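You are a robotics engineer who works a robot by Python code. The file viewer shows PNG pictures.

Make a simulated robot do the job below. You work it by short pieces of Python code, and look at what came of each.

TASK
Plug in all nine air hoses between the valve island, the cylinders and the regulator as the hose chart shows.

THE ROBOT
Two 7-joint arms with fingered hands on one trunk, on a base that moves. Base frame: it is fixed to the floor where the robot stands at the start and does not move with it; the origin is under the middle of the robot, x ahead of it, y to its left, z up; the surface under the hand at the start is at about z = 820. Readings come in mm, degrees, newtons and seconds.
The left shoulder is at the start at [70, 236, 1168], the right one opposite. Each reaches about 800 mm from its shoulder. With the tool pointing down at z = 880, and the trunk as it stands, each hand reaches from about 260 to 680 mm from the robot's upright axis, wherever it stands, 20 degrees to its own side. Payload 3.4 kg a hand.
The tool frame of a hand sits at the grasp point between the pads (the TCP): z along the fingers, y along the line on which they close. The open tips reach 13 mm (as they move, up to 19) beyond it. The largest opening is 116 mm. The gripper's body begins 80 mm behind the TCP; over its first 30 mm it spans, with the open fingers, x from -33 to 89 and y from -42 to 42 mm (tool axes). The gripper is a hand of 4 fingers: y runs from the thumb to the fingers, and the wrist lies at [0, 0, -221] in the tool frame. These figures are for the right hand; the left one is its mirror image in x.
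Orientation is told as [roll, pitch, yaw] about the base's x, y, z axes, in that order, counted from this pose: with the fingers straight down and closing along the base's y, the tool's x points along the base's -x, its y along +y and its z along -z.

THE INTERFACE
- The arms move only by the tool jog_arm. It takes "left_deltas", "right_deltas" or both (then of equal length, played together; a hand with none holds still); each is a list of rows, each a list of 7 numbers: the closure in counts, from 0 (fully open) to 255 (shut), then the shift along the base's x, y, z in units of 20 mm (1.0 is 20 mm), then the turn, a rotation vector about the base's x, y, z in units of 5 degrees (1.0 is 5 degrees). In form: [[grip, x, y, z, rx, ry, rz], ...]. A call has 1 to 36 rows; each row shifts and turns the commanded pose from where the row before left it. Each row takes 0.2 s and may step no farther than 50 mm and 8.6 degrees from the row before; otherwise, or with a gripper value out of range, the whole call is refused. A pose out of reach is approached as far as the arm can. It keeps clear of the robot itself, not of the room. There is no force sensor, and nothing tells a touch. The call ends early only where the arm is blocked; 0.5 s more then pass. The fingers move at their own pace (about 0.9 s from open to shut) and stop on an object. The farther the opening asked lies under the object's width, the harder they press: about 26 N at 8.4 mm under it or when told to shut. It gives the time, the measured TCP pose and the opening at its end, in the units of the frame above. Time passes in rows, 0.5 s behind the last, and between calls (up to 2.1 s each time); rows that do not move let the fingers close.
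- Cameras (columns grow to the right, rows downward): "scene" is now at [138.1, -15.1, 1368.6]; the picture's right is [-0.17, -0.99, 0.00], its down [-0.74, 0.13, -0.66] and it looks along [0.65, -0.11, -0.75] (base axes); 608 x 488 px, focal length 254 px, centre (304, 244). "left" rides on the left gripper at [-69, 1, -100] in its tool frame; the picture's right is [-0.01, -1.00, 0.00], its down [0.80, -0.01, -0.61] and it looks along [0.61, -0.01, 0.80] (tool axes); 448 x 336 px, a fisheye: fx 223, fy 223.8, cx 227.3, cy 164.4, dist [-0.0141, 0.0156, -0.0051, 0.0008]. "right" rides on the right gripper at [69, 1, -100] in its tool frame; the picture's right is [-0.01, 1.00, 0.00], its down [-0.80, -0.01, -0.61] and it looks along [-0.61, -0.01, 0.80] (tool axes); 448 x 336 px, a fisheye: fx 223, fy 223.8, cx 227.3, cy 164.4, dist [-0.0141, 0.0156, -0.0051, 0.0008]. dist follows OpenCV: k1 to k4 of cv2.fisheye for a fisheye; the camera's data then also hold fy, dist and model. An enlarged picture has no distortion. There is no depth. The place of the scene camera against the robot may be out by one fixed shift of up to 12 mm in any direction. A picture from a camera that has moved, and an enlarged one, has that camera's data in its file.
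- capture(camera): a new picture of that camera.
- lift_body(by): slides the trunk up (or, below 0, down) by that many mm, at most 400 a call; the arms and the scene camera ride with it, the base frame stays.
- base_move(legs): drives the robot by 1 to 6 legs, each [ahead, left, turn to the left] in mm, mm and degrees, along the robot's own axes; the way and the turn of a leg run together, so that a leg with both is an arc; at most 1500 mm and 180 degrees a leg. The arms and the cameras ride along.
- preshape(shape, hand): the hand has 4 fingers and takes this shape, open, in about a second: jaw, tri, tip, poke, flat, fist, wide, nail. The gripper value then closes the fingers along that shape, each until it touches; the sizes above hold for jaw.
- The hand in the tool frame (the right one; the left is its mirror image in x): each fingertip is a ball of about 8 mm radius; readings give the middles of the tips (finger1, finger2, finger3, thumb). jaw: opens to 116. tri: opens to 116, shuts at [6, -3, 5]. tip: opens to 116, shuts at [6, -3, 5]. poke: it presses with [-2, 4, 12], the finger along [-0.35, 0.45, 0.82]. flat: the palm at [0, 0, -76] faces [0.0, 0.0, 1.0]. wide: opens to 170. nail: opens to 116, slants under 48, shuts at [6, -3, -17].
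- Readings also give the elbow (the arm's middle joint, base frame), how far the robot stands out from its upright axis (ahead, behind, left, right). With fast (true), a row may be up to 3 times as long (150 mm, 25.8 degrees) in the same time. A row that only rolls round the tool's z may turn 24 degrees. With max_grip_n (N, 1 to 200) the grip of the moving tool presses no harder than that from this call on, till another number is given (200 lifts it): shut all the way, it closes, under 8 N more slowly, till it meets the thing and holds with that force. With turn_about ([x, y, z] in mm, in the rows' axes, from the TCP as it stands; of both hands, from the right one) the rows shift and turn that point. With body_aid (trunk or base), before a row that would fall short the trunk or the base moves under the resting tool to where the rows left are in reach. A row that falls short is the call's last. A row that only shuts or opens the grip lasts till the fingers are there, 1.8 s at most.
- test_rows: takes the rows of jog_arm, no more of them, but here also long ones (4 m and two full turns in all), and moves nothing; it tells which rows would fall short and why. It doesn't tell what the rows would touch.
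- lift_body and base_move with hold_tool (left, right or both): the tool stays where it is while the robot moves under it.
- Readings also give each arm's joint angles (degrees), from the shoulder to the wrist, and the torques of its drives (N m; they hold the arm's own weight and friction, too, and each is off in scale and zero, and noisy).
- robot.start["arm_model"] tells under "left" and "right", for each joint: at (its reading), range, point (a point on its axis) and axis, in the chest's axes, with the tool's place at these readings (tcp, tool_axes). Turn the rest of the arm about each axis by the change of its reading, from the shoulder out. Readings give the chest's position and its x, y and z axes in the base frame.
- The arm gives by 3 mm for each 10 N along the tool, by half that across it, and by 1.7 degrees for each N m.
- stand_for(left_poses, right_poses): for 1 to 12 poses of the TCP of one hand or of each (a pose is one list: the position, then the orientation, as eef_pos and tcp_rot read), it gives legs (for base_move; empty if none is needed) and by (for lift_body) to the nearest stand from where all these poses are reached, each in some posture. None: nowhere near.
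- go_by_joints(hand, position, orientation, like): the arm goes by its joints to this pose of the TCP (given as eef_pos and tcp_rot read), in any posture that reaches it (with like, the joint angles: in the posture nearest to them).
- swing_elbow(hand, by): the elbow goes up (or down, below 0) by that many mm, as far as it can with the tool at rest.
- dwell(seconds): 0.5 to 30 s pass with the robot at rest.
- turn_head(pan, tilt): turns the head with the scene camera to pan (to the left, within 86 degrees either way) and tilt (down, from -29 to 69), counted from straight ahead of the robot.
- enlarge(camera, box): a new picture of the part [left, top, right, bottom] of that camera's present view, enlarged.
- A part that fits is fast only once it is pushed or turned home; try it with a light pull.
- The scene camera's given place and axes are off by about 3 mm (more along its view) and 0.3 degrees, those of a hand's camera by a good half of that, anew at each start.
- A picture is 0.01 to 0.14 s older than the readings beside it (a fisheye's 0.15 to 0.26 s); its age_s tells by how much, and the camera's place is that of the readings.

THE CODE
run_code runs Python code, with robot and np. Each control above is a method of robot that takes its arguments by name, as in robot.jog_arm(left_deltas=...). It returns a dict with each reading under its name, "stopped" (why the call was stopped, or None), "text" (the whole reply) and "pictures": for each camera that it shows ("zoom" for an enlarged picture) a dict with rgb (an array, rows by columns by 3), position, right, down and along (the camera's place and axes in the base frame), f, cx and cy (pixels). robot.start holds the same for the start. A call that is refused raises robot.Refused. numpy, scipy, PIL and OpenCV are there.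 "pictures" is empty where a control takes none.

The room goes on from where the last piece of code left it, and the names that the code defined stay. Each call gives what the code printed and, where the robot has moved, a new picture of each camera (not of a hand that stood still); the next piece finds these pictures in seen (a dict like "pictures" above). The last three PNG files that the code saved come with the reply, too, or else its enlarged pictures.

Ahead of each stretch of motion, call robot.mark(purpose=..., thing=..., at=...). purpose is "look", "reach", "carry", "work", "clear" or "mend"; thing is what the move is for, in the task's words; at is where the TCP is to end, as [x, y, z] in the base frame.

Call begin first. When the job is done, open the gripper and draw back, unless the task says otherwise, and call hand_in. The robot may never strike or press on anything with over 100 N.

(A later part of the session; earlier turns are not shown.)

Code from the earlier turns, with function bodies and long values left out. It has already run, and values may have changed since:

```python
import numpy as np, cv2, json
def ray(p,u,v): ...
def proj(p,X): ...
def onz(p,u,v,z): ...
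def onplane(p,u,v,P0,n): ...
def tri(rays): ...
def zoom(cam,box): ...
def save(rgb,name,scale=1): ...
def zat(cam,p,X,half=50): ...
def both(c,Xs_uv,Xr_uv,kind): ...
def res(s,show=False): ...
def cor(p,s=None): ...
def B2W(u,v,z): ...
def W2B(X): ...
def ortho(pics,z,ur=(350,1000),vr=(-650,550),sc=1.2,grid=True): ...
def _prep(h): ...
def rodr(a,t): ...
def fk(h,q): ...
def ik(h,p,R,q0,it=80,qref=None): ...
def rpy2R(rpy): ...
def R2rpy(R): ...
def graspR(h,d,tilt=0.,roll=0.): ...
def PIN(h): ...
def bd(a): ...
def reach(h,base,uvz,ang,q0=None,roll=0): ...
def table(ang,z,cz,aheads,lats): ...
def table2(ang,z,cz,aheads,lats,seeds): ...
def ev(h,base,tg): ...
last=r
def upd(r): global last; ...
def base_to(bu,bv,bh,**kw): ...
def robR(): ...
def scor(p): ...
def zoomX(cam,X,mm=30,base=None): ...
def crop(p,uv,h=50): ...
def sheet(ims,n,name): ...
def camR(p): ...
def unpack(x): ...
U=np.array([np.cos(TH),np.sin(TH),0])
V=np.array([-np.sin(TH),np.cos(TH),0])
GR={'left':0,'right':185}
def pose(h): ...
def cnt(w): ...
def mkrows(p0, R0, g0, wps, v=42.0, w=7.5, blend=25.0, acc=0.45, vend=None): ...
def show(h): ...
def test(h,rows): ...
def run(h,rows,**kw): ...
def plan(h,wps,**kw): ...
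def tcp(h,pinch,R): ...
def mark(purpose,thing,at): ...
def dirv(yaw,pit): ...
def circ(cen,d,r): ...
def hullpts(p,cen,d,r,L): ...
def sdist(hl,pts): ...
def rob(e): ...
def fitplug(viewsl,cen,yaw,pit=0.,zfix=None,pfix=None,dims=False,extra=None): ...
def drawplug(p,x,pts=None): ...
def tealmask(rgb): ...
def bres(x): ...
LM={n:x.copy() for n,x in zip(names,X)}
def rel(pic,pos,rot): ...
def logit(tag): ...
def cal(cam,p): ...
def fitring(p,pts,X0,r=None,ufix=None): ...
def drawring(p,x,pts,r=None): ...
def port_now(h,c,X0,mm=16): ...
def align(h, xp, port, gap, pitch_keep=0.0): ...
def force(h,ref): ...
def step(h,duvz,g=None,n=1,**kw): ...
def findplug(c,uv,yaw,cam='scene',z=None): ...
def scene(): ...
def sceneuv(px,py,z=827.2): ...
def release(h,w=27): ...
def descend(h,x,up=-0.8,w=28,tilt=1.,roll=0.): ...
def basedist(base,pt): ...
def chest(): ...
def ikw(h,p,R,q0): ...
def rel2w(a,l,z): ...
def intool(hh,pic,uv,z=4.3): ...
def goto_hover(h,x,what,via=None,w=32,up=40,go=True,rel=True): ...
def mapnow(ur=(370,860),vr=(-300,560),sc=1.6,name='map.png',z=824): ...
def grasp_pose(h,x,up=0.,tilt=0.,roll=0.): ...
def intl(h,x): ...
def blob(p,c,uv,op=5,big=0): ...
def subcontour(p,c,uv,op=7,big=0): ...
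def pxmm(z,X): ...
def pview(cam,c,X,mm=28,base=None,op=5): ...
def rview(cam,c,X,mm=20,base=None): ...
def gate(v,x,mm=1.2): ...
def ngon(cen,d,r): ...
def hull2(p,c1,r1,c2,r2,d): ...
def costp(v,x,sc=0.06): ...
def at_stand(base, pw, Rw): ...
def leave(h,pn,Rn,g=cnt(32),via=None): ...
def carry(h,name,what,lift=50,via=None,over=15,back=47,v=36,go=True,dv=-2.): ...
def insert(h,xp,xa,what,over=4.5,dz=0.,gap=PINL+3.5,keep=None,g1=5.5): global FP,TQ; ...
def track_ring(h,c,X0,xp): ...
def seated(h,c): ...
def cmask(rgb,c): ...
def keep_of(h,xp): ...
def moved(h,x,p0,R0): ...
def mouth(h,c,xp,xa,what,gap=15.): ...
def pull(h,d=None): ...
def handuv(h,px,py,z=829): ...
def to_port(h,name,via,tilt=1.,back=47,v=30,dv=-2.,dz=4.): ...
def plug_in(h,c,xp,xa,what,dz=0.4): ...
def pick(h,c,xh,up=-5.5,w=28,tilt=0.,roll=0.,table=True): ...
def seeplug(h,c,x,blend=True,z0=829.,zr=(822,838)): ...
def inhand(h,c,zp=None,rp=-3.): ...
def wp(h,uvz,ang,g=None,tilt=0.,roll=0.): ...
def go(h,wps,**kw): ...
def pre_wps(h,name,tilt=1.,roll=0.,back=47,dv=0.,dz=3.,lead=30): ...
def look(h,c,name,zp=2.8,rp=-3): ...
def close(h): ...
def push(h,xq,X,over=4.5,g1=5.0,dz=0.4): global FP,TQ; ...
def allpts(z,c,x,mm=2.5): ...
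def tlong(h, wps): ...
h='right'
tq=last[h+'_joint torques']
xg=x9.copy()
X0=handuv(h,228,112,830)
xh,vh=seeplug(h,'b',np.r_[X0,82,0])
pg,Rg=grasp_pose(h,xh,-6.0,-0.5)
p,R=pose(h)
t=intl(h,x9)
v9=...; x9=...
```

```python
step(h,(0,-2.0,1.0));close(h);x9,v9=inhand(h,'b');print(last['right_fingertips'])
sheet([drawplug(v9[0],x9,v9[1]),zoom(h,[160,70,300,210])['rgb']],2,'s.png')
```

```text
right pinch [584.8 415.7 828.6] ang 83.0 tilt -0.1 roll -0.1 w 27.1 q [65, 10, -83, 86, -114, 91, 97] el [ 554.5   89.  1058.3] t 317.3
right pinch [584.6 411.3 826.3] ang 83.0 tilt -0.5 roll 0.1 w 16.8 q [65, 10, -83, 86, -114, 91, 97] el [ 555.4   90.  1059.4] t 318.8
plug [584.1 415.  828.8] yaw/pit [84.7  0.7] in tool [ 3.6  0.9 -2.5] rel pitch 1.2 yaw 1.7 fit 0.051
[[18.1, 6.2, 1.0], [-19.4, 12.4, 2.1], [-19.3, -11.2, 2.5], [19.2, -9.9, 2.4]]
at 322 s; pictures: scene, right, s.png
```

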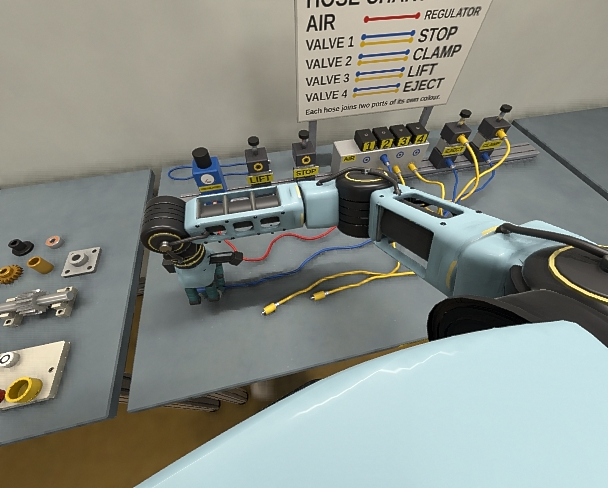

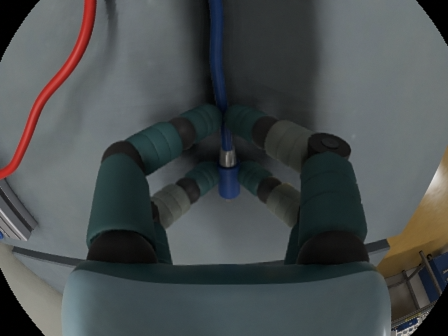

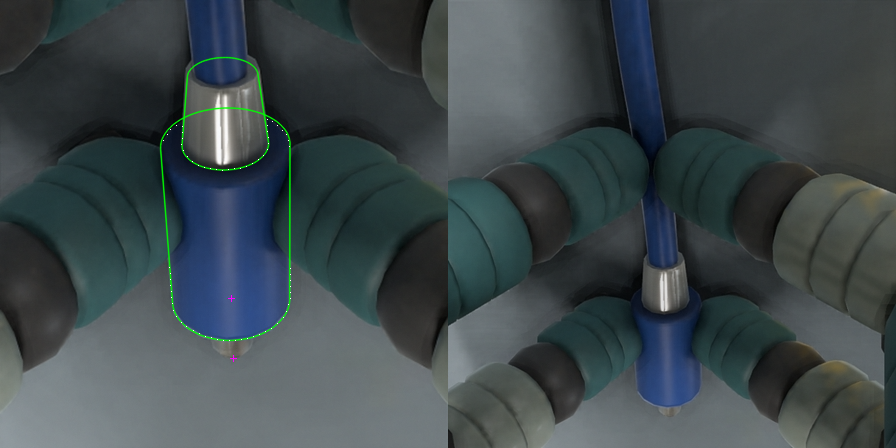

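```python
mark('carry','blue hose, first plug to STOP',tcp(h,LM['STOPb']-16*U,graspR(h,U,4)))
go(h,[wp(h,(588,414,850),81,tilt=3),wp(h,(650,385,900),52,tilt=8),wp(h,(712,270,918),18,tilt=8),wp(h,(730,165,895),2,tilt=6)]+pre_wps(h,'STOPb',4,0,dv=0,lead=25),v=27,w=7)
xp,xa=look(h,'b','STOPb',1.5,0)
```

```text
right pinch [774.6 125.7 873.5] ang 0.0 tilt 3.5 roll -0.1 w 16.0 q [60, 49, -61, 91, -112, 92, 141] el [ 527.6  -94.4 1082.4] t 326.9
plug [778.1 126.3 874.3] yaw/pit [1.8 2. ] in tool [ 3.5  0.5 -0.6] rel pitch -1.5 yaw 1.7 fit 0.053
  blended [779.3 126.3 873.2] [1.7 2.9] [4.7 0.5 0.5]
port [821.3 122.9 877.8] fit 0.032
   off map [-0.1 -4.7  3.4]
at 327 s; pictures: scene, right, s.png
```

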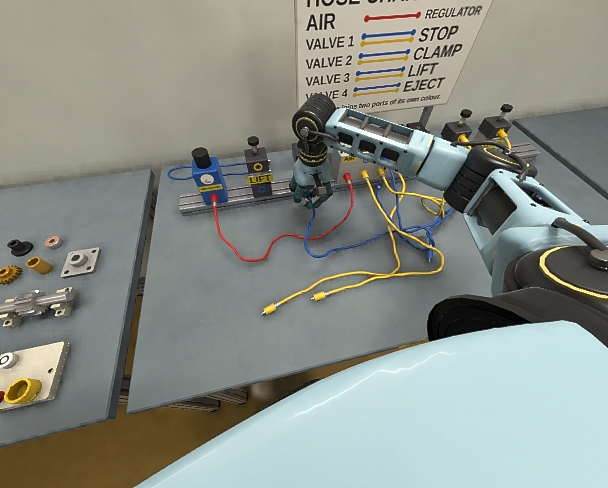

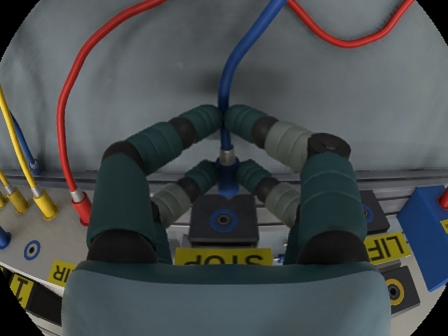

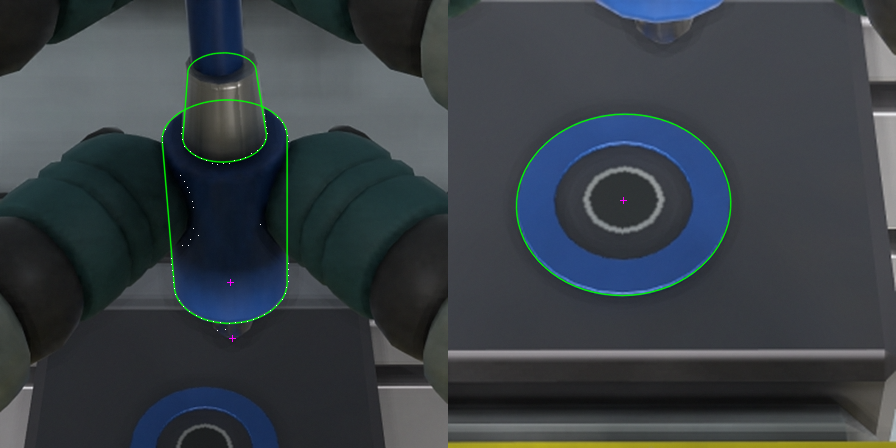

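```python
xp,vp=inhand(h,'b',2.3,0)
ok=plug_in(h,'b',xp,xa,'blue hose into STOP',dz=0.4)
```

```text
plug [778.4 126.3 874.1] yaw/pit [1.7 2.4] in tool [ 3.8  0.5 -0.4] rel pitch -1.1 yaw 1.7 fit 0.042
  blended [779.8 126.3 872.7] [1.7 3.5] [5.2 0.5 1.1]
right pinch [790.  123.4 878.9] ang -1.8 tilt 1.4 roll -0.2 w 16.0 q [62, 46, -61, 84, -111, 95, 139] el [ 536.9  -80.8 1086.6] t 328.0
ring [821.2 123.4 878.6] fit 0.018 165
front minus ring [-14.3   0.4  -0.4] [-0.1  1.4]
right pinch [797.8 123.5 880. ] ang -1.8 tilt 1.2 roll -0.3 w 15.9 q [63, 44, -61, 81, -111, 95, 137] el [ 539.   -73.7 1087.2] t 329.3
corr [14.3 -0.4  0.7] entry force [ 7.   0.2 -1. ]
right pinch [802.  124.4 879.5] ang -1.8 tilt 1.1 roll -0.3 w 15.7 q [64, 43, -62, 78, -112, 94, 136] el [ 543.9  -64.8 1089.3] t 330.4
force [14.6 -0.9 -0.7]
at 330 s; pictures: scene, right, s.png
```

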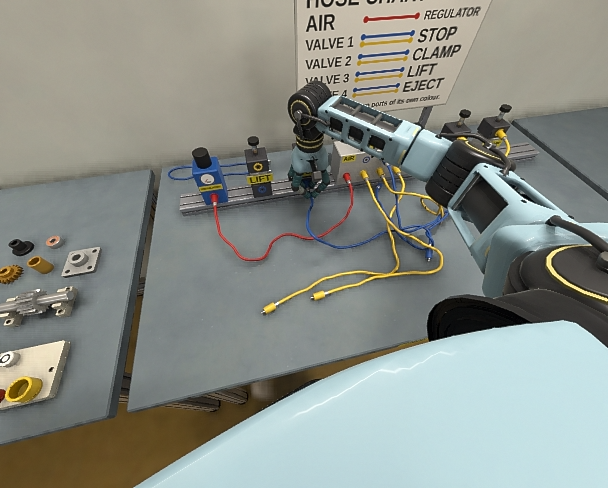

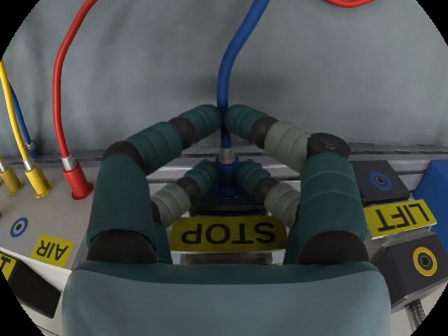

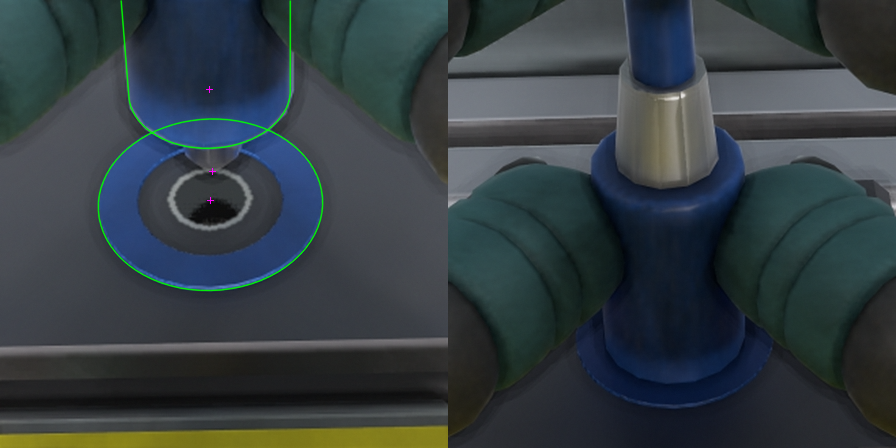

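```python
zB=pull(h)
z1=zoom('scene',[370,175,480,263]);z2=zoomX('left',B2W(630,-130,840),70)
sheet([zB['rgb'],z1['rgb'],z2['rgb']],3,'s.png')
_=mapnow(ur=(450,880),vr=(-380,320),sc=1.9)
```

```text
right pinch [802.3 123.3 879.7] ang -1.8 tilt 1.4 roll -0.1 w 15.7 q [63, 44, -61, 80, -112, 94, 137] el [ 540.9  -72.6 1085.6] t 331.1
pulled 6.9 force [ 1.5 -1.8 -1. ]
at 331 s; pictures: scene, s.png, map.png
```

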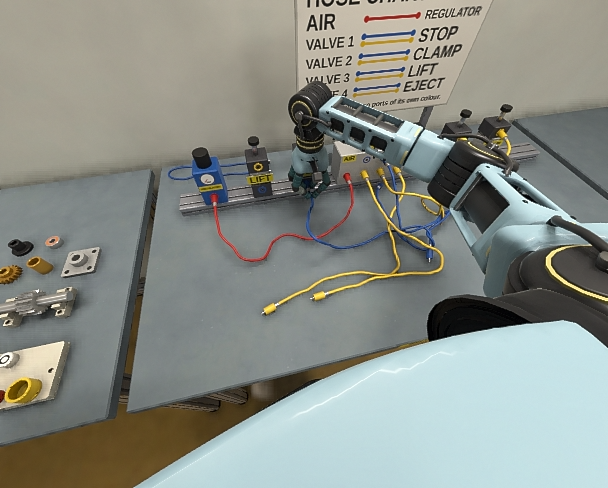

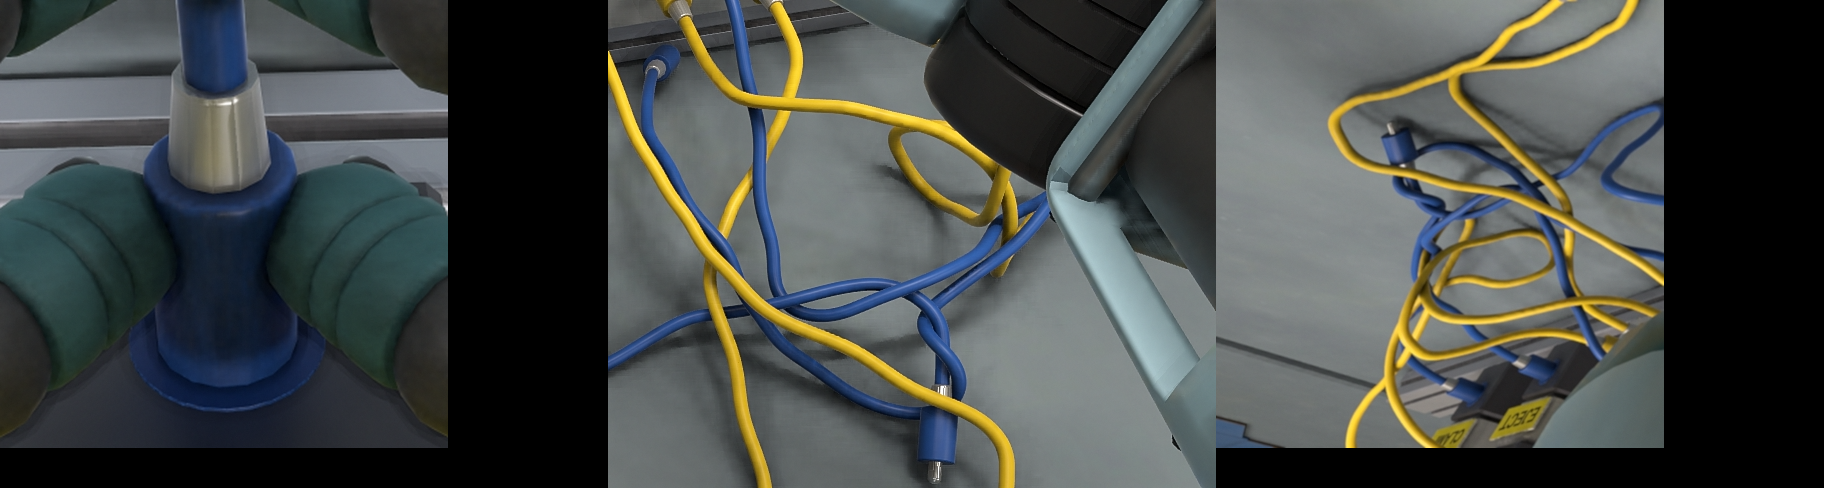

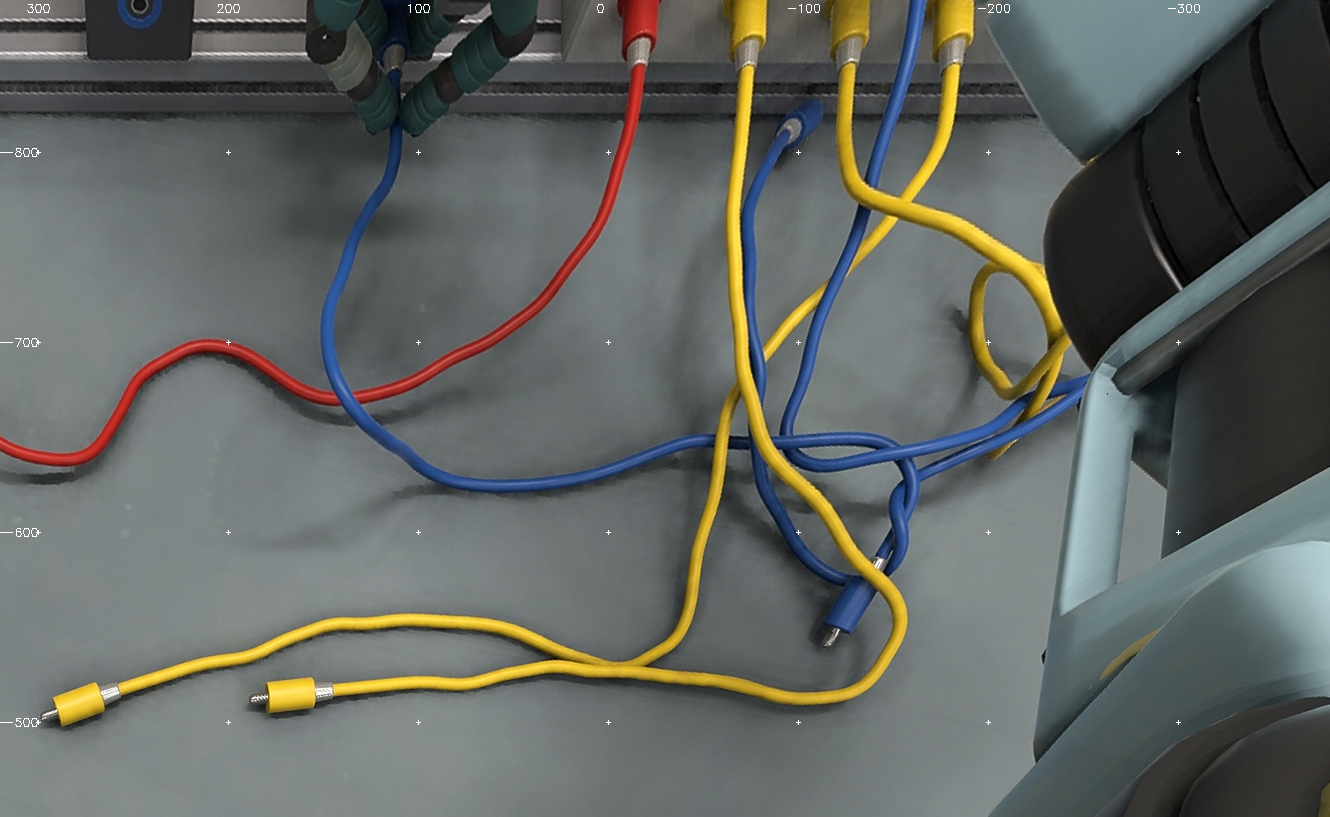

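```python
zB=pull(h,3.5)
xy,vy=findplug('y',(513,167),93)
sheet([zB['rgb'],drawplug(vy[0],xy,vy[1])],3,'s.png')
```

```text
right pinch [802.3 122.9 879.3] ang -2.0 tilt 1.6 roll -0.2 w 15.6 q [63, 44, -61, 81, -112, 94, 137] el [ 539.5  -72.2 1093. ] t 331.9
pulled 3.5 force [-8.6 -2.6 -1.5]
found [512.9 168.  827.2] yaw 96.5 fit 0.091
at 332 s; pictures: scene, s.png
```

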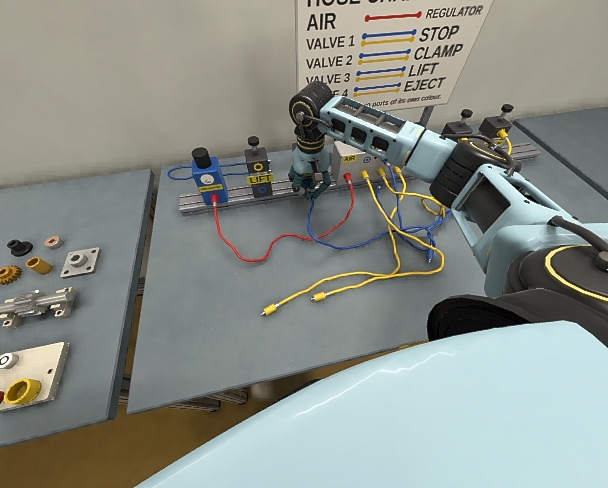

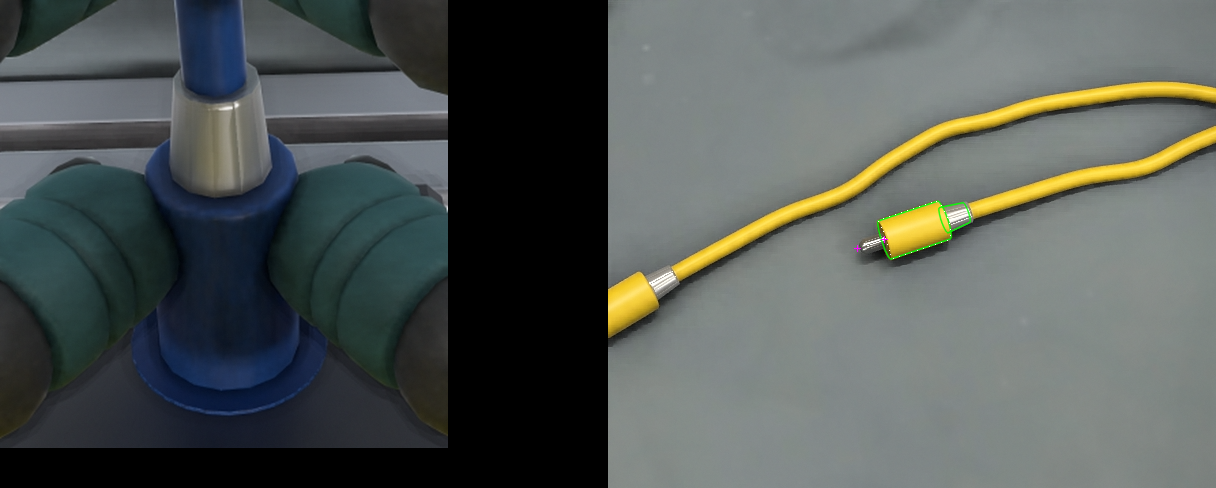

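```python
xy[3]=94
p,R=pose(h);pg,Rg=grasp_pose(h,xy,35,-4);pl_,Rl=grasp_pose(h,xy,-7)
g0=GR[h];GR[h]=cnt(27)
wA=[(p+[0,0,26]-24*U,R,cnt(27)),wp(h,(700,135,935),15,cnt(28)),wp(h,(570,160,905),75,cnt(28),tilt=-2),(pg,Rg,cnt(28))]
print(test(h,plan(h,wA+[(pl_,Rl,cnt(26))])).split('\n')[0][:300])
wC=[wp(h,(520,180,855),90,tilt=4),wp(h,(580,225,910),62,tilt=12),wp(h,(665,195,950),22,tilt=14)]+pre_wps(h,'STOPy',6,0,dv=-4,lead=25)
print(tlong(h,wA+[(pl_,Rl,cnt(26))]+wC).split('\n')[0][:300]);GR[h]=g0
```

```text
every row is in reach
every row is in reach
at 332 s; pictures: scene
```

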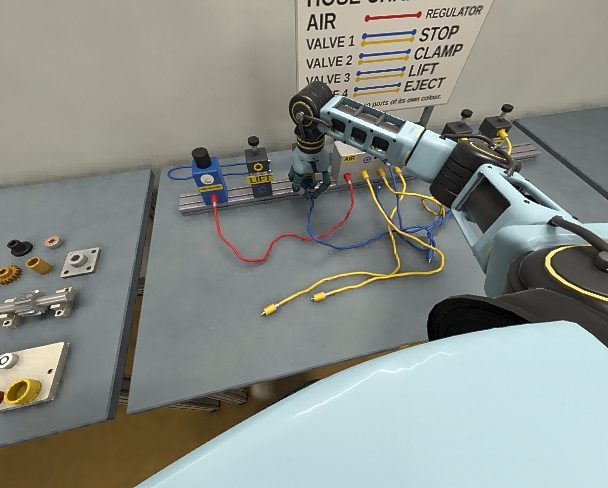

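```python
release(h);mark('reach','yellow hose for STOP, second plug',pl_);go(h,wA)
xh,vh=seeplug(h,'y',xy)
sheet([drawplug(vh[0],xh,vh[1])],1,'s.png')
```

```text
right pinch [798.9 121.3 878.1] ang -1.9 tilt 1.0 roll -0.1 w 26.4 q [63, 44, -61, 81, -111, 95, 137] el [ 539.3  -73.9 1086.9] t 332.9
right pinch [514.4 167.8 864.9] ang 93.8 tilt -4.0 roll -0.2 w 26.2 q [52, 61, -72, 141, -114, 98, 87] el [ 490.5 -142.6 1086.1] t 336.9
hand sees [512.  165.6 829.8] [97.  -0.1] fit 0.02
  blended [512.  165.8 829.4] [97.   0.3]
at 337 s; pictures: scene, right, s.png
```

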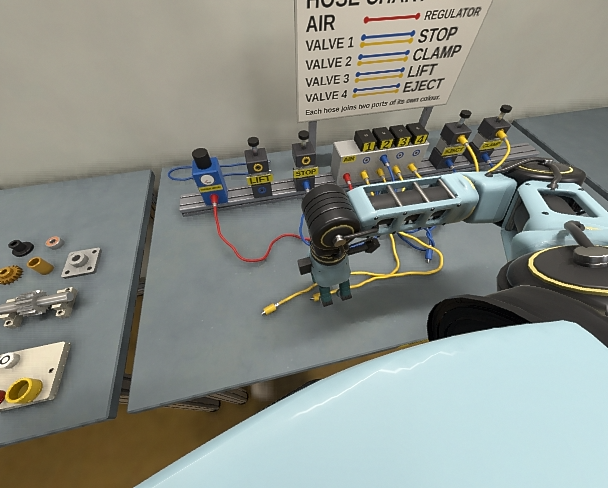

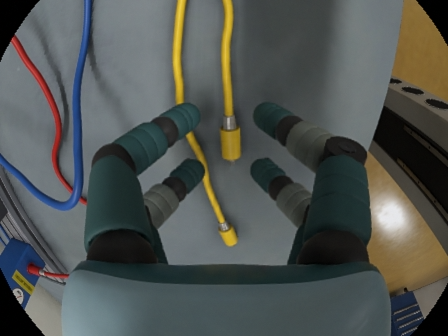

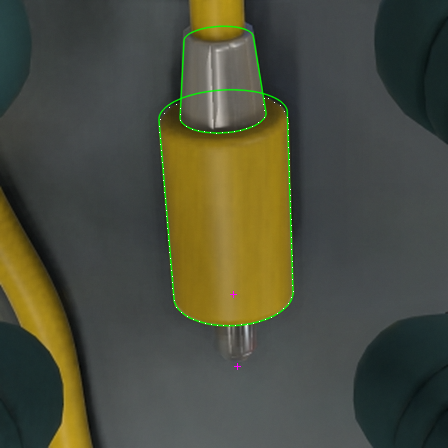

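```python
xg=xh.copy();xg[:3]-=0.8*bd(xh[3])
ok=pick(h,'y',xg,up=-7,w=25,tilt=-0.5);print(ok,last['right_fingertips'])
zw=zoom(h,[160,70,300,210]);save(zw['rgb'],'g.png')
```

```text
right pinch [510.5 160.2 828.8] ang 97.1 tilt -0.4 roll 0.1 w 26.0 q [47, 65, -75, 139, -120, 88, 80] el [ 473.5 -158.5 1084.5] t 338.6
contact [ -0.1   1.1 -13.3]
plug [512.3 164.2 830.1] yaw/pit [96.5  0.3] in tool [ 3.7 -2.3 -1.4] rel pitch 0.7 yaw -0.6 fit 0.036
right pinch [511.2 160.6 826.2] ang 97.0 tilt -0.2 roll -0.1 w 17.2 q [47, 66, -75, 139, -120, 87, 80] el [ 470.1 -160.1 1082.6] t 339.8
plug [512.4 166.1 827.6] yaw/pit [95.9  1.7] in tool [ 5.3 -1.9 -1.3] rel pitch 1.9 yaw -1.2 fit 0.051
True [[18.9, 5.8, 1.1], [-19.0, 9.7, 1.7], [-19.1, -14.4, 3.4], [19.0, -10.7, 1.3]]
at 340 s; pictures: scene, right, s.png, g.png
```

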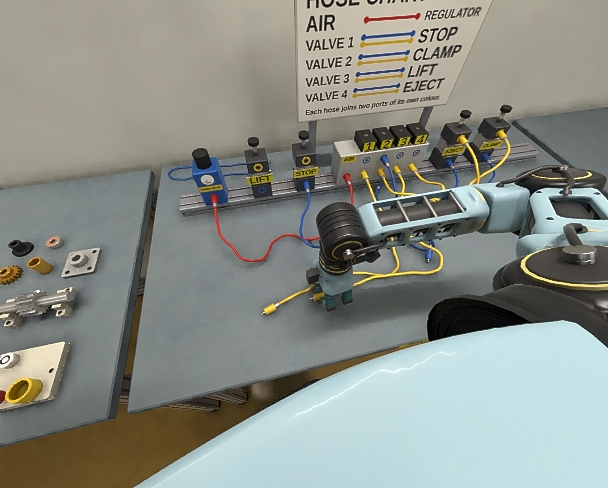

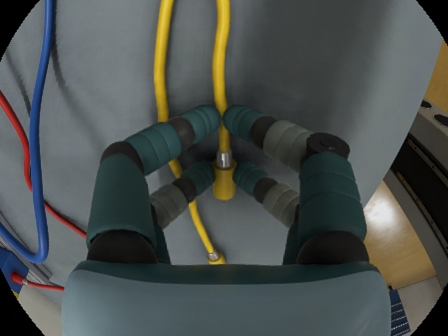

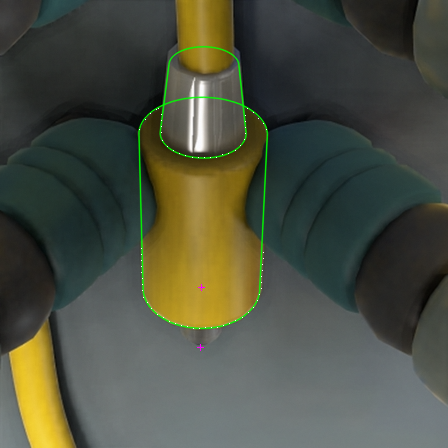

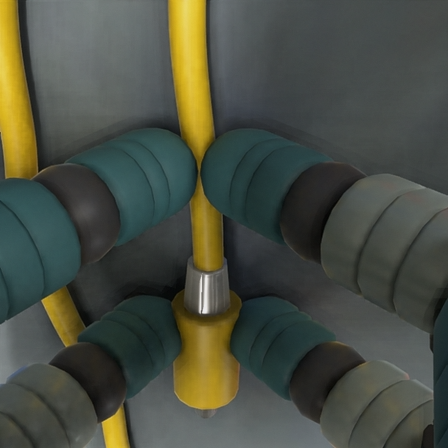

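```python
mark('carry','yellow hose, second plug to STOP',tcp(h,LM['STOPy']-16*U,graspR(h,U,4)))
go(h,[wp(h,(511,172,846),96,tilt=2),wp(h,(550,305,880),82,tilt=8),wp(h,(640,270,938),42,tilt=12),wp(h,(712,170,958),10,tilt=10)]+pre_wps(h,'STOPy',5,0,dv=-4,lead=22),v=28,w=7)
xp,xa=look(h,'y','STOPy',2.0,0)
z1=zoom('scene',[300,165,470,301]);save(z1['rgb'],'k.png')
```

```text
right pinch [772.  122.8 949.5] ang 0.1 tilt 4.8 roll 0.4 w 16.4 q [61, 49, -51, 95, -112, 104, 141] el [ 534.7  -95.3 1091.4] t 345.3
plug [777.7 121.6 949.9] yaw/pit [-0.4  5.3] in tool [ 5.7 -1.2  0.1] rel pitch 0.5 yaw -0.5 fit 0.037
  blended [778.8 121.6 948.9] [-0.4  6.1] [ 6.7 -1.2  1.1]
port [818.7 123.9 951.8] fit 0.04
   off map [-2.7 -3.7  2.7]
at 345 s; pictures: scene, right, s.png, k.png
```

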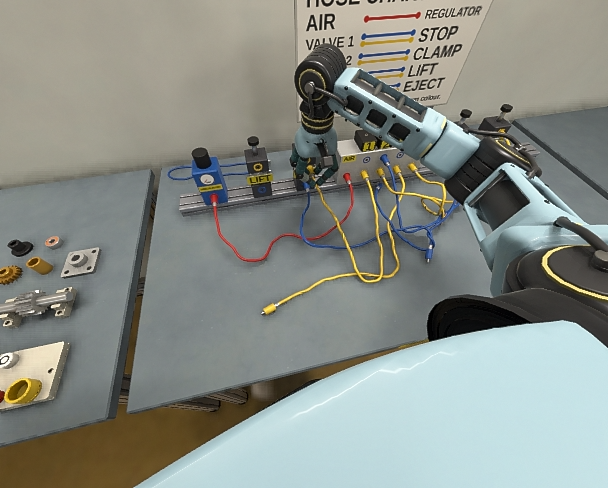

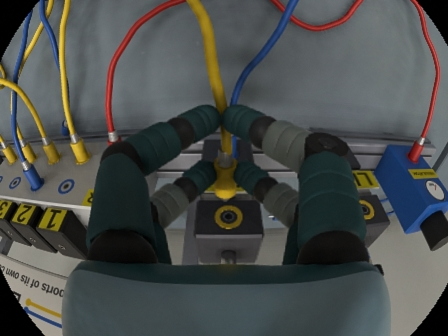

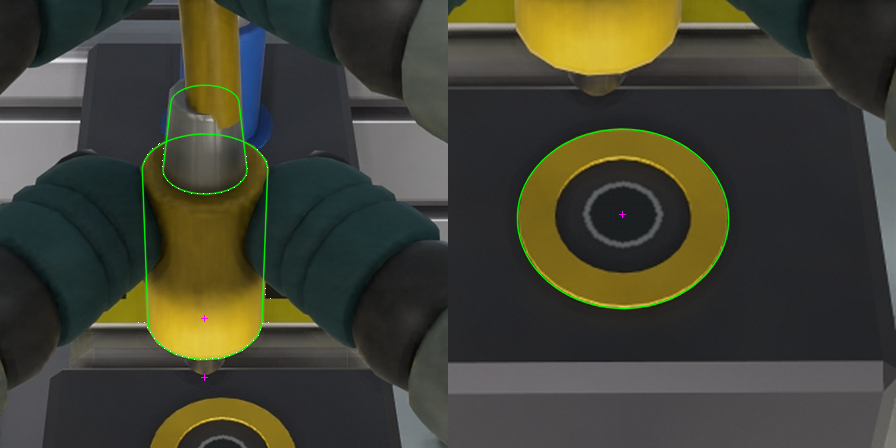

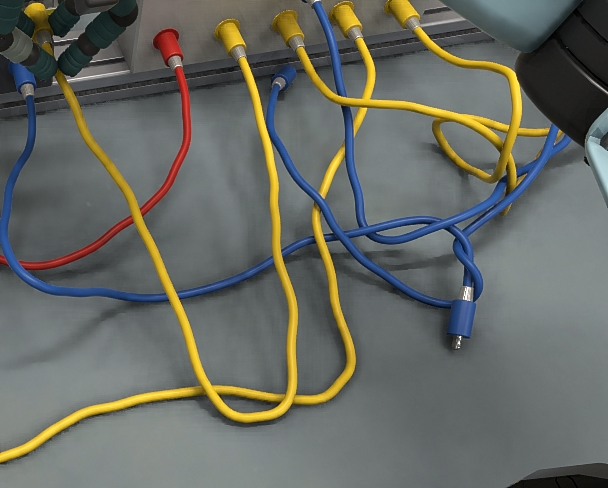

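```python
ok=plug_in(h,'y',xp,xa,'yellow hose into STOP',dz=0.6)
```

```text
right pinch [784.9 125.7 951.8] ang 0.7 tilt 1.0 roll 0.1 w 16.4 q [65, 44, -52, 86, -111, 107, 137] el [ 544.7  -74.2 1097.1] t 346.3
ring [820.4 122.8 951.7] fit 0.018 165
front minus ring [-17.1   1.8  -0.4] [0.2 2.3]
right pinch [796.1 124.  953.4] ang 0.7 tilt 1.0 roll 0.1 w 16.3 q [66, 43, -52, 82, -112, 106, 135] el [ 549.1  -63.7 1101.4] t 347.3
corr [17.1 -1.8  0.7] entry force [ 6.8  0.9 -0.1]
right pinch [802.5 125.5 954.2] ang 0.7 tilt 0.6 roll 0.1 w 16.3 q [67, 41, -53, 79, -112, 106, 133] el [ 552.1  -61.5 1100.7] t 348.3
force [17.1  1.5  1.9]
at 348 s; pictures: scene, right, s.png
```

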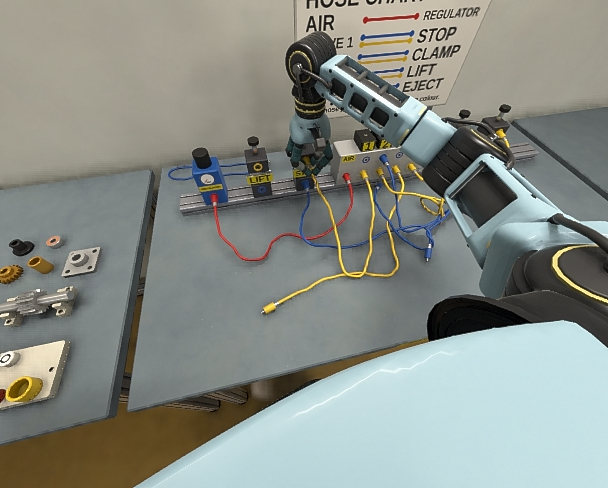

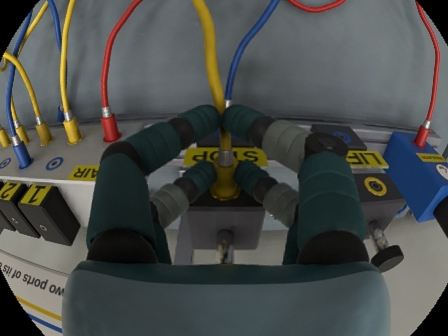

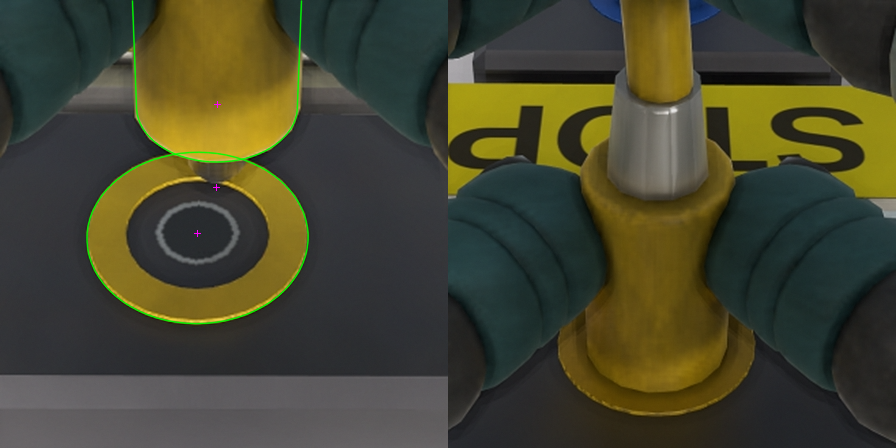

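```python
zB=pull(h,9.0)
z1=cal('scene',zoom('scene',[360,190,462,272]));z2=cal('left',zoomX('left',B2W(630,-110,840),55))
sheet([zB['rgb'],z1['rgb'],z2['rgb']],3,'s.png')
save(cv2.resize(z1['rgb'],None,fx=2,fy=2,interpolation=cv2.INTER_CUBIC),'k.png')
_=mapnow(ur=(450,860),vr=(-330,140),sc=2.4)
```

```text
right pinch [801.2 125.6 952.2] ang 0.6 tilt 1.0 roll 0.1 w 16.3 q [66, 42, -53, 82, -112, 106, 134] el [ 550.7  -66.9 1099.6] t 349.2
pulled 9.0 force [-3.5  0.8  0.1]
at 349 s; pictures: scene, left, s.png, k.png, map.png
```

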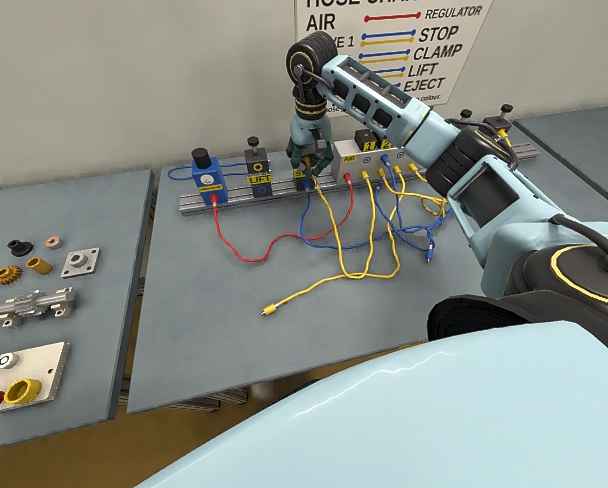

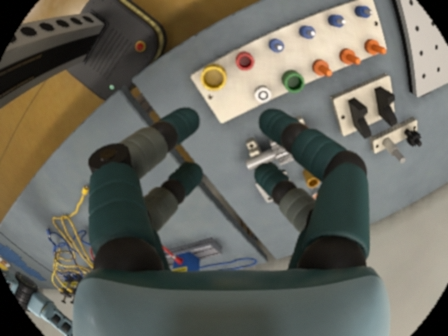

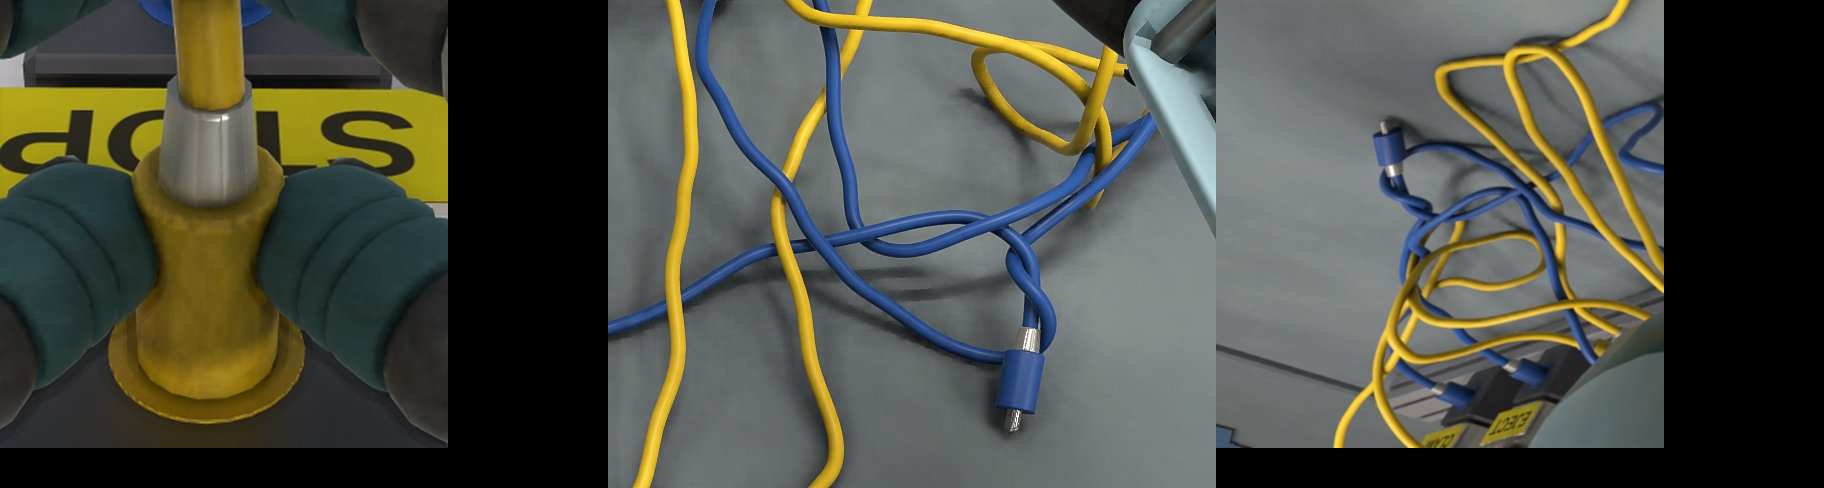

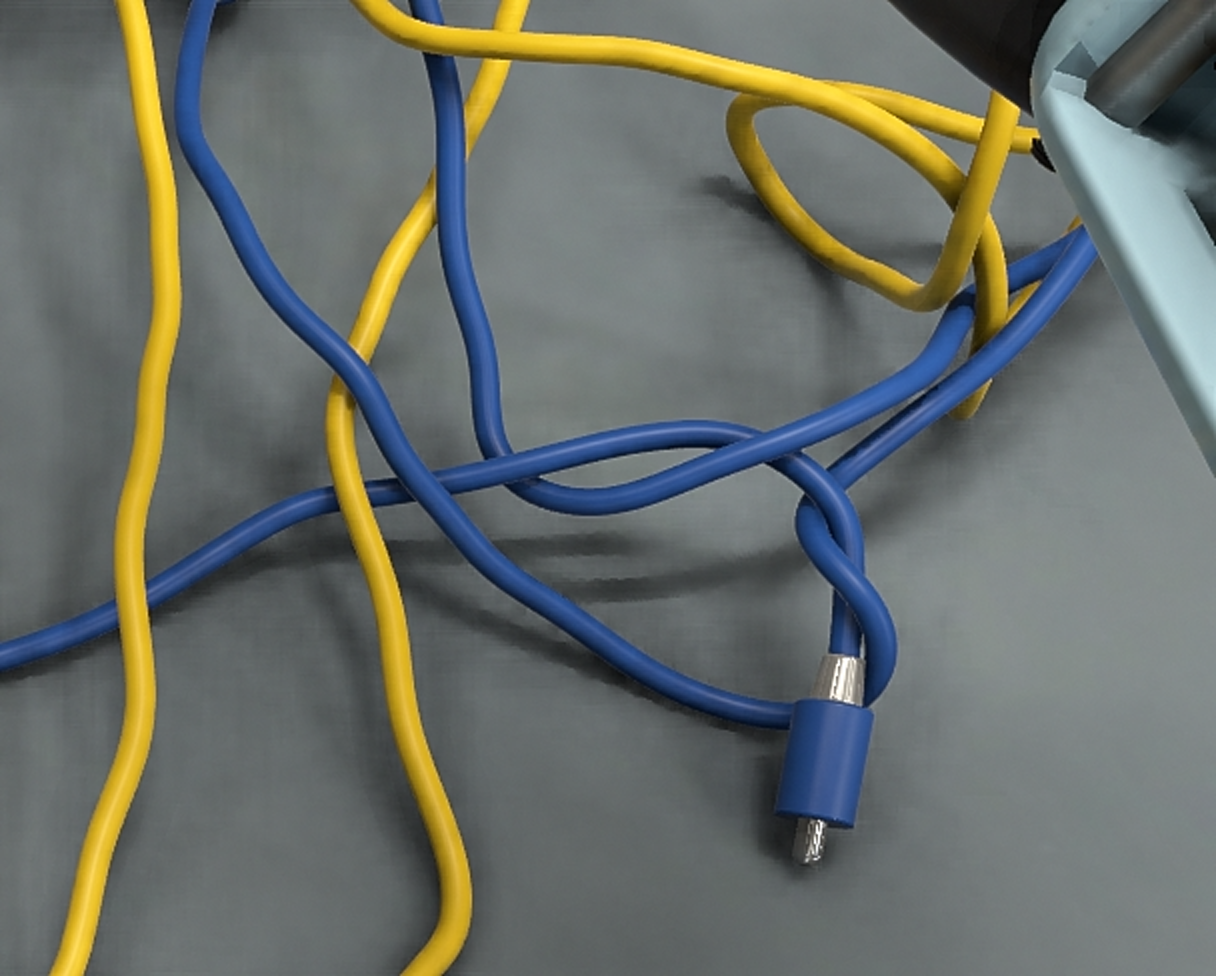

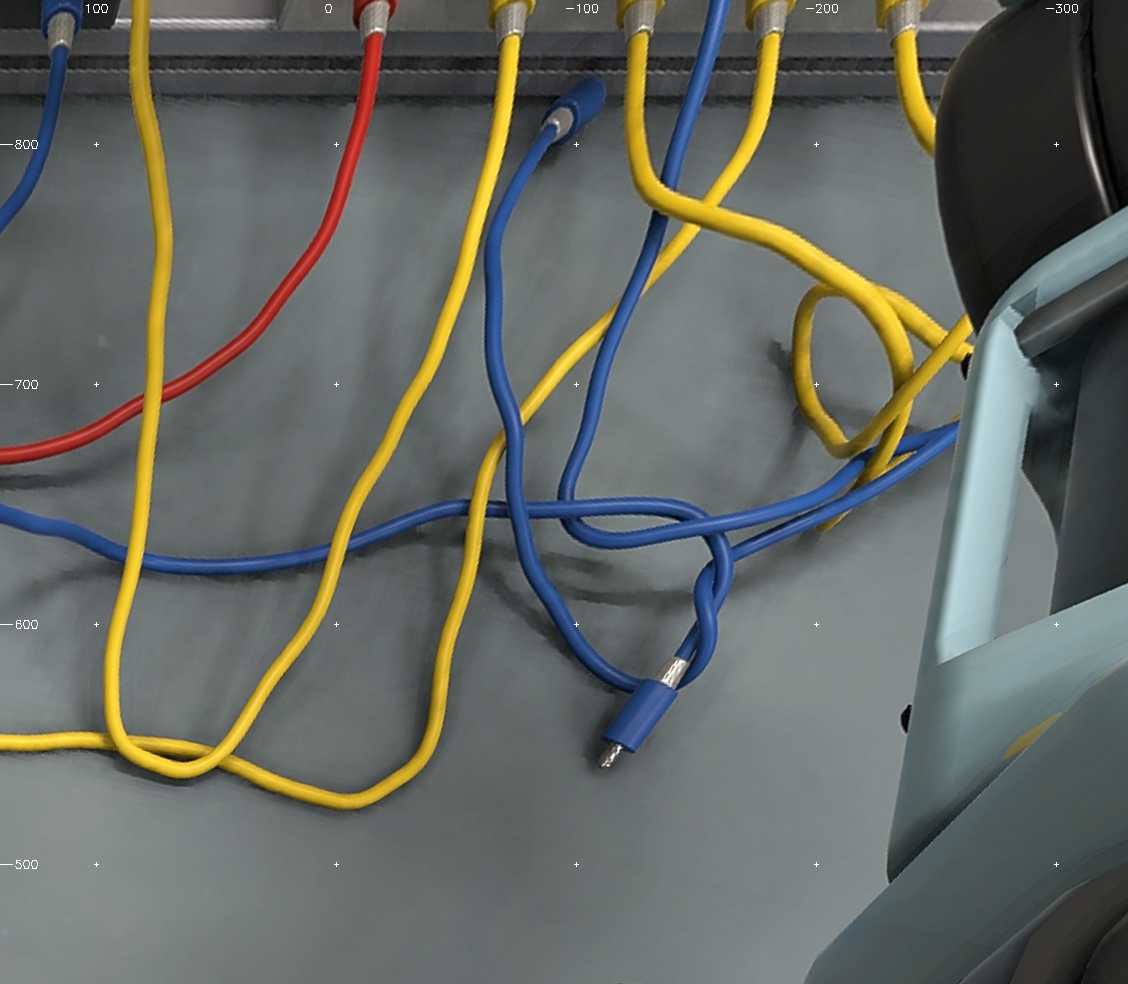

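```python
zs_=cal('scene',zoom('scene',[350,170,460,258]))
p,R=pose(h);g0=GR[h];GR[h]=cnt(27)
wA=[(p+[0,0,26]-24*U,R,cnt(27)),wp(h,(720,90,990),2,cnt(25)),wp(h,(685,-30,960),6,cnt(21)),wp(h,(690,-58,905),8,cnt(19))]
print(test(h,plan(h,wA)).split('\n')[0][:300])
print(tlong(h,wA+[wp(h,(695,-60,845),8),wp(h,(670,-65,890),8),wp(h,(490,-150,900),35),wp(h,(480,-80,835),35)]).split('\n')[0][:300]);GR[h]=g0
release(h);mark('reach','blue hose for valve 4, pinch its tail to unwind it',wp(h,(695,-60,845),8)[0]);go(h,wA)
zw=cal(h,zoom(h,[120,0,330,210]));sheet([zs_['rgb'],zw['rgb']],2,'s.png')
```

```text
every row is in reach
every row is in reach
right pinch [799.1 125.4 953.1] ang 0.7 tilt 1.0 roll 0.1 w 27.7 q [66, 43, -53, 82, -112, 106, 134] el [ 546.8  -65.6 1102.1] t 350.4
right pinch [691.7 -60.1 903.1] ang 7.8 tilt -0.1 roll 0.1 w 18.7 q [52, 90, -59, 110, -92, 84, 117] el [ 407.1 -214.1 1166.4] t 353.5
at 354 s; pictures: scene, right, s.png
```

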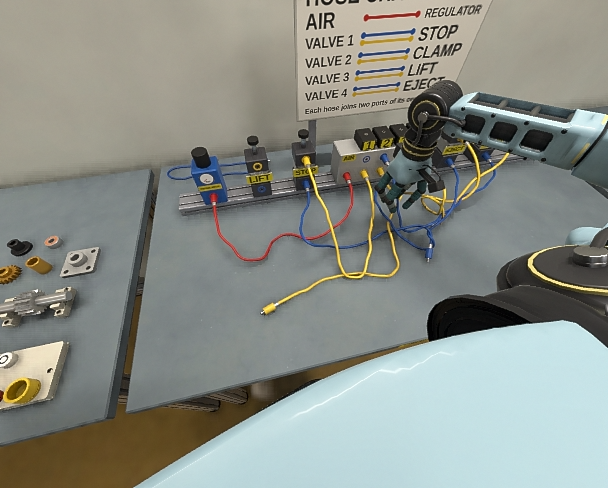

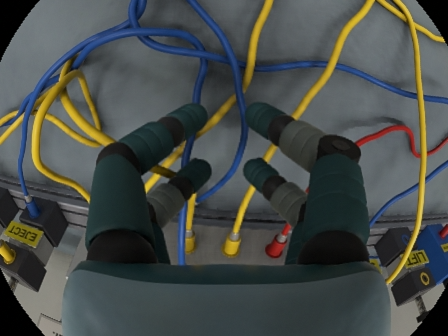

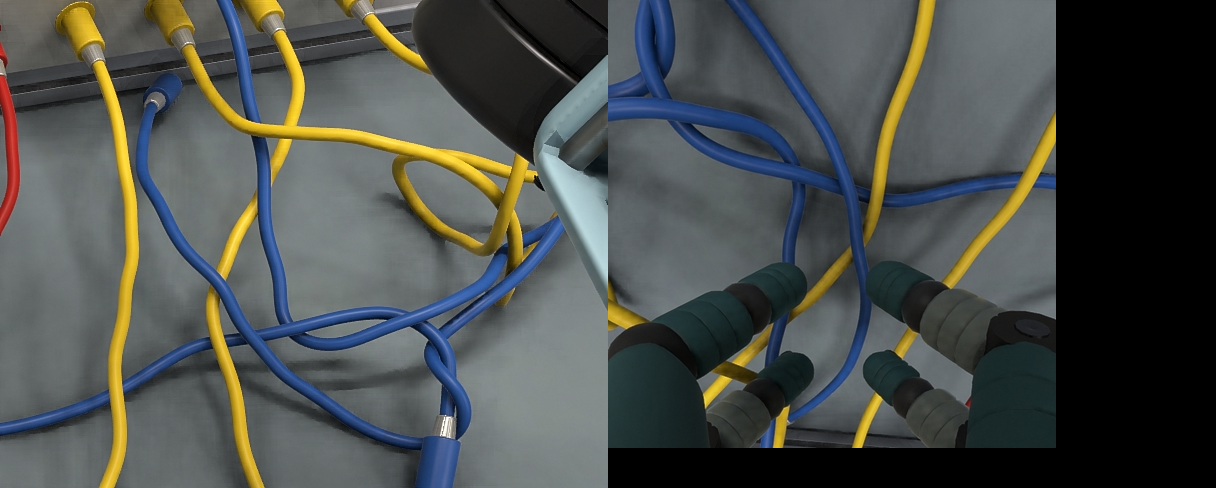

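```python
from scipy.interpolate import interp1d
def tripoly(pa,poly,pb,pts):
    poly=np.array(poly,float);pp=interp1d(np.arange(len(poly)),poly,axis=0,kind='quadratic')(np.linspace(0,len(poly)-1,400));out=[]
    for uv in pts:
        rr=ray(pb,*uv);T=[tri([rr,ray(pa,*q)]) for q in pp]
        sc=[np.max(t[1])+ (50 if not 815<t[0][2]<930 else 0) for t in T];i=int(np.argmin(sc));out.append(W2B(T[i][0]));print('  ',out[-1],np.round(sc[i],1))
    return np.array(out)
o=lambda L:[(a-608,b) for a,b in L]
print('B2');PB2=tripoly(zs_,[(150,110),(142,165),(160,210),(185,250),(220,285),(240,322),(275,365),(320,392),(370,425),(415,442)],zw,o([(735,2),(775,55),(820,115),(845,180),(858,250),(864,310),(850,365),(815,403)]))
print('Y2');PY2=tripoly(zs_,[(285,40),(298,90),(280,150),(255,200),(228,250),(212,300),(218,350),(235,400),(245,460)],zw,o([(910,70),(887,130),(877,200),(860,245),(820,290),(780,330),(740,370)]))
print('Y1');PY1=tripoly(zs_,[(100,70),(120,130),(130,200),(130,270),(118,340),(118,420),(112,470)],zw,o([(1025,190),(975,250),(915,325),(880,400),(860,440)]))
print('B3');PB3=tripoly(zs_,[(230,10),(245,80),(262,150),(265,220),(278,280),(285,320),(310,342),(350,340)],zw,o([(768,440),(772,370),(785,290),(790,240),(798,190),(780,140),(740,118)]))
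```

```text
B2
   [ 581.4 -114.3  823.2] 0.1
   [595.2 -97.9 828.5] 0.1
   [611.8 -78.  836.6] 0.0
   [633.4 -64.5 841.5] 0.1
   [659. -55. 855.] 0.0
   [689.3 -46.8 854.8] 0.1
   [727.2 -48.1 852.3] 0.1
   [769.2 -65.1 843.6] 0.1
Y2
   [592.6 -44.  831. ] 0.1
   [613.4 -48.9 831.8] 0.1
   [639.8 -48.8 840.6] 0.1
   [658.8 -53.8 848. ] 0.1
   [680.4 -70.3 856.3] 0.0
   [696.5 -87.3 870.8] 0.1
   [ 715.3 -104.6  880.9] 0.1
Y1
   [625.    8.6 856.2] 0.1
   [651.   -3.5 858.3] 0.0
   [689.1 -21.8 864.6] 0.1
   [731.  -31.9 875.8] 0.1
   [762.4 -37.5 877.7] 0.0
B3
   [736.9 -87.3 904. ] 0.1
   [708.6 -88.5 886.6] 0.0
   [680.7 -86.8 860.2] 0.0
   [660.4 -86.6 849.2] 0.1
   [640.5 -84.9 840.4] 0.0
   [621.9 -92.9 845.9] 0.0
   [ 618.2 -105.8  848.5] 2.9
at 354 s; pictures: none, as the robot has not moved
```

```python
go(h,[wp(h,(688,-48,872),8,cnt(16),tilt=-12),wp(h,(692,-46.8,854.3),8,cnt(15),tilt=-14)],v=14,w=6,blend=6)
zs2=cal('scene',zoom('scene',[345,170,447,252]));zw=cal(h,zoom(h,[160,80,300,220]))
p,R=pose(h);im=np.ascontiguousarray(zs2['rgb']).copy()
for t in last['right_fingertips']: cv2.drawMarker(im,tuple(np.round(proj(zs2,p+R@np.array(t))).astype(int).tolist()),(255,0,255),cv2.MARKER_CROSS,7,1)
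im2=np.ascontiguousarray(zw['rgb']).copy()
for q in PB2[3:7]: cv2.drawMarker(im2,tuple(np.round(proj(zw,B2W(*q))).astype(int).tolist()),(255,0,255),cv2.MARKER_CROSS,7,1)
sheet([im,im2],2,'s.png')
```

```text
right pinch [691.  -45.6 856.3] ang 8.2 tilt -13.8 roll 0.0 w 15.4 q [52, 74, -60, 95, -94, 96, 115] el [ 454.  -182.6 1118.5] t 355.2
at 355 s; pictures: scene, right, s.png
```

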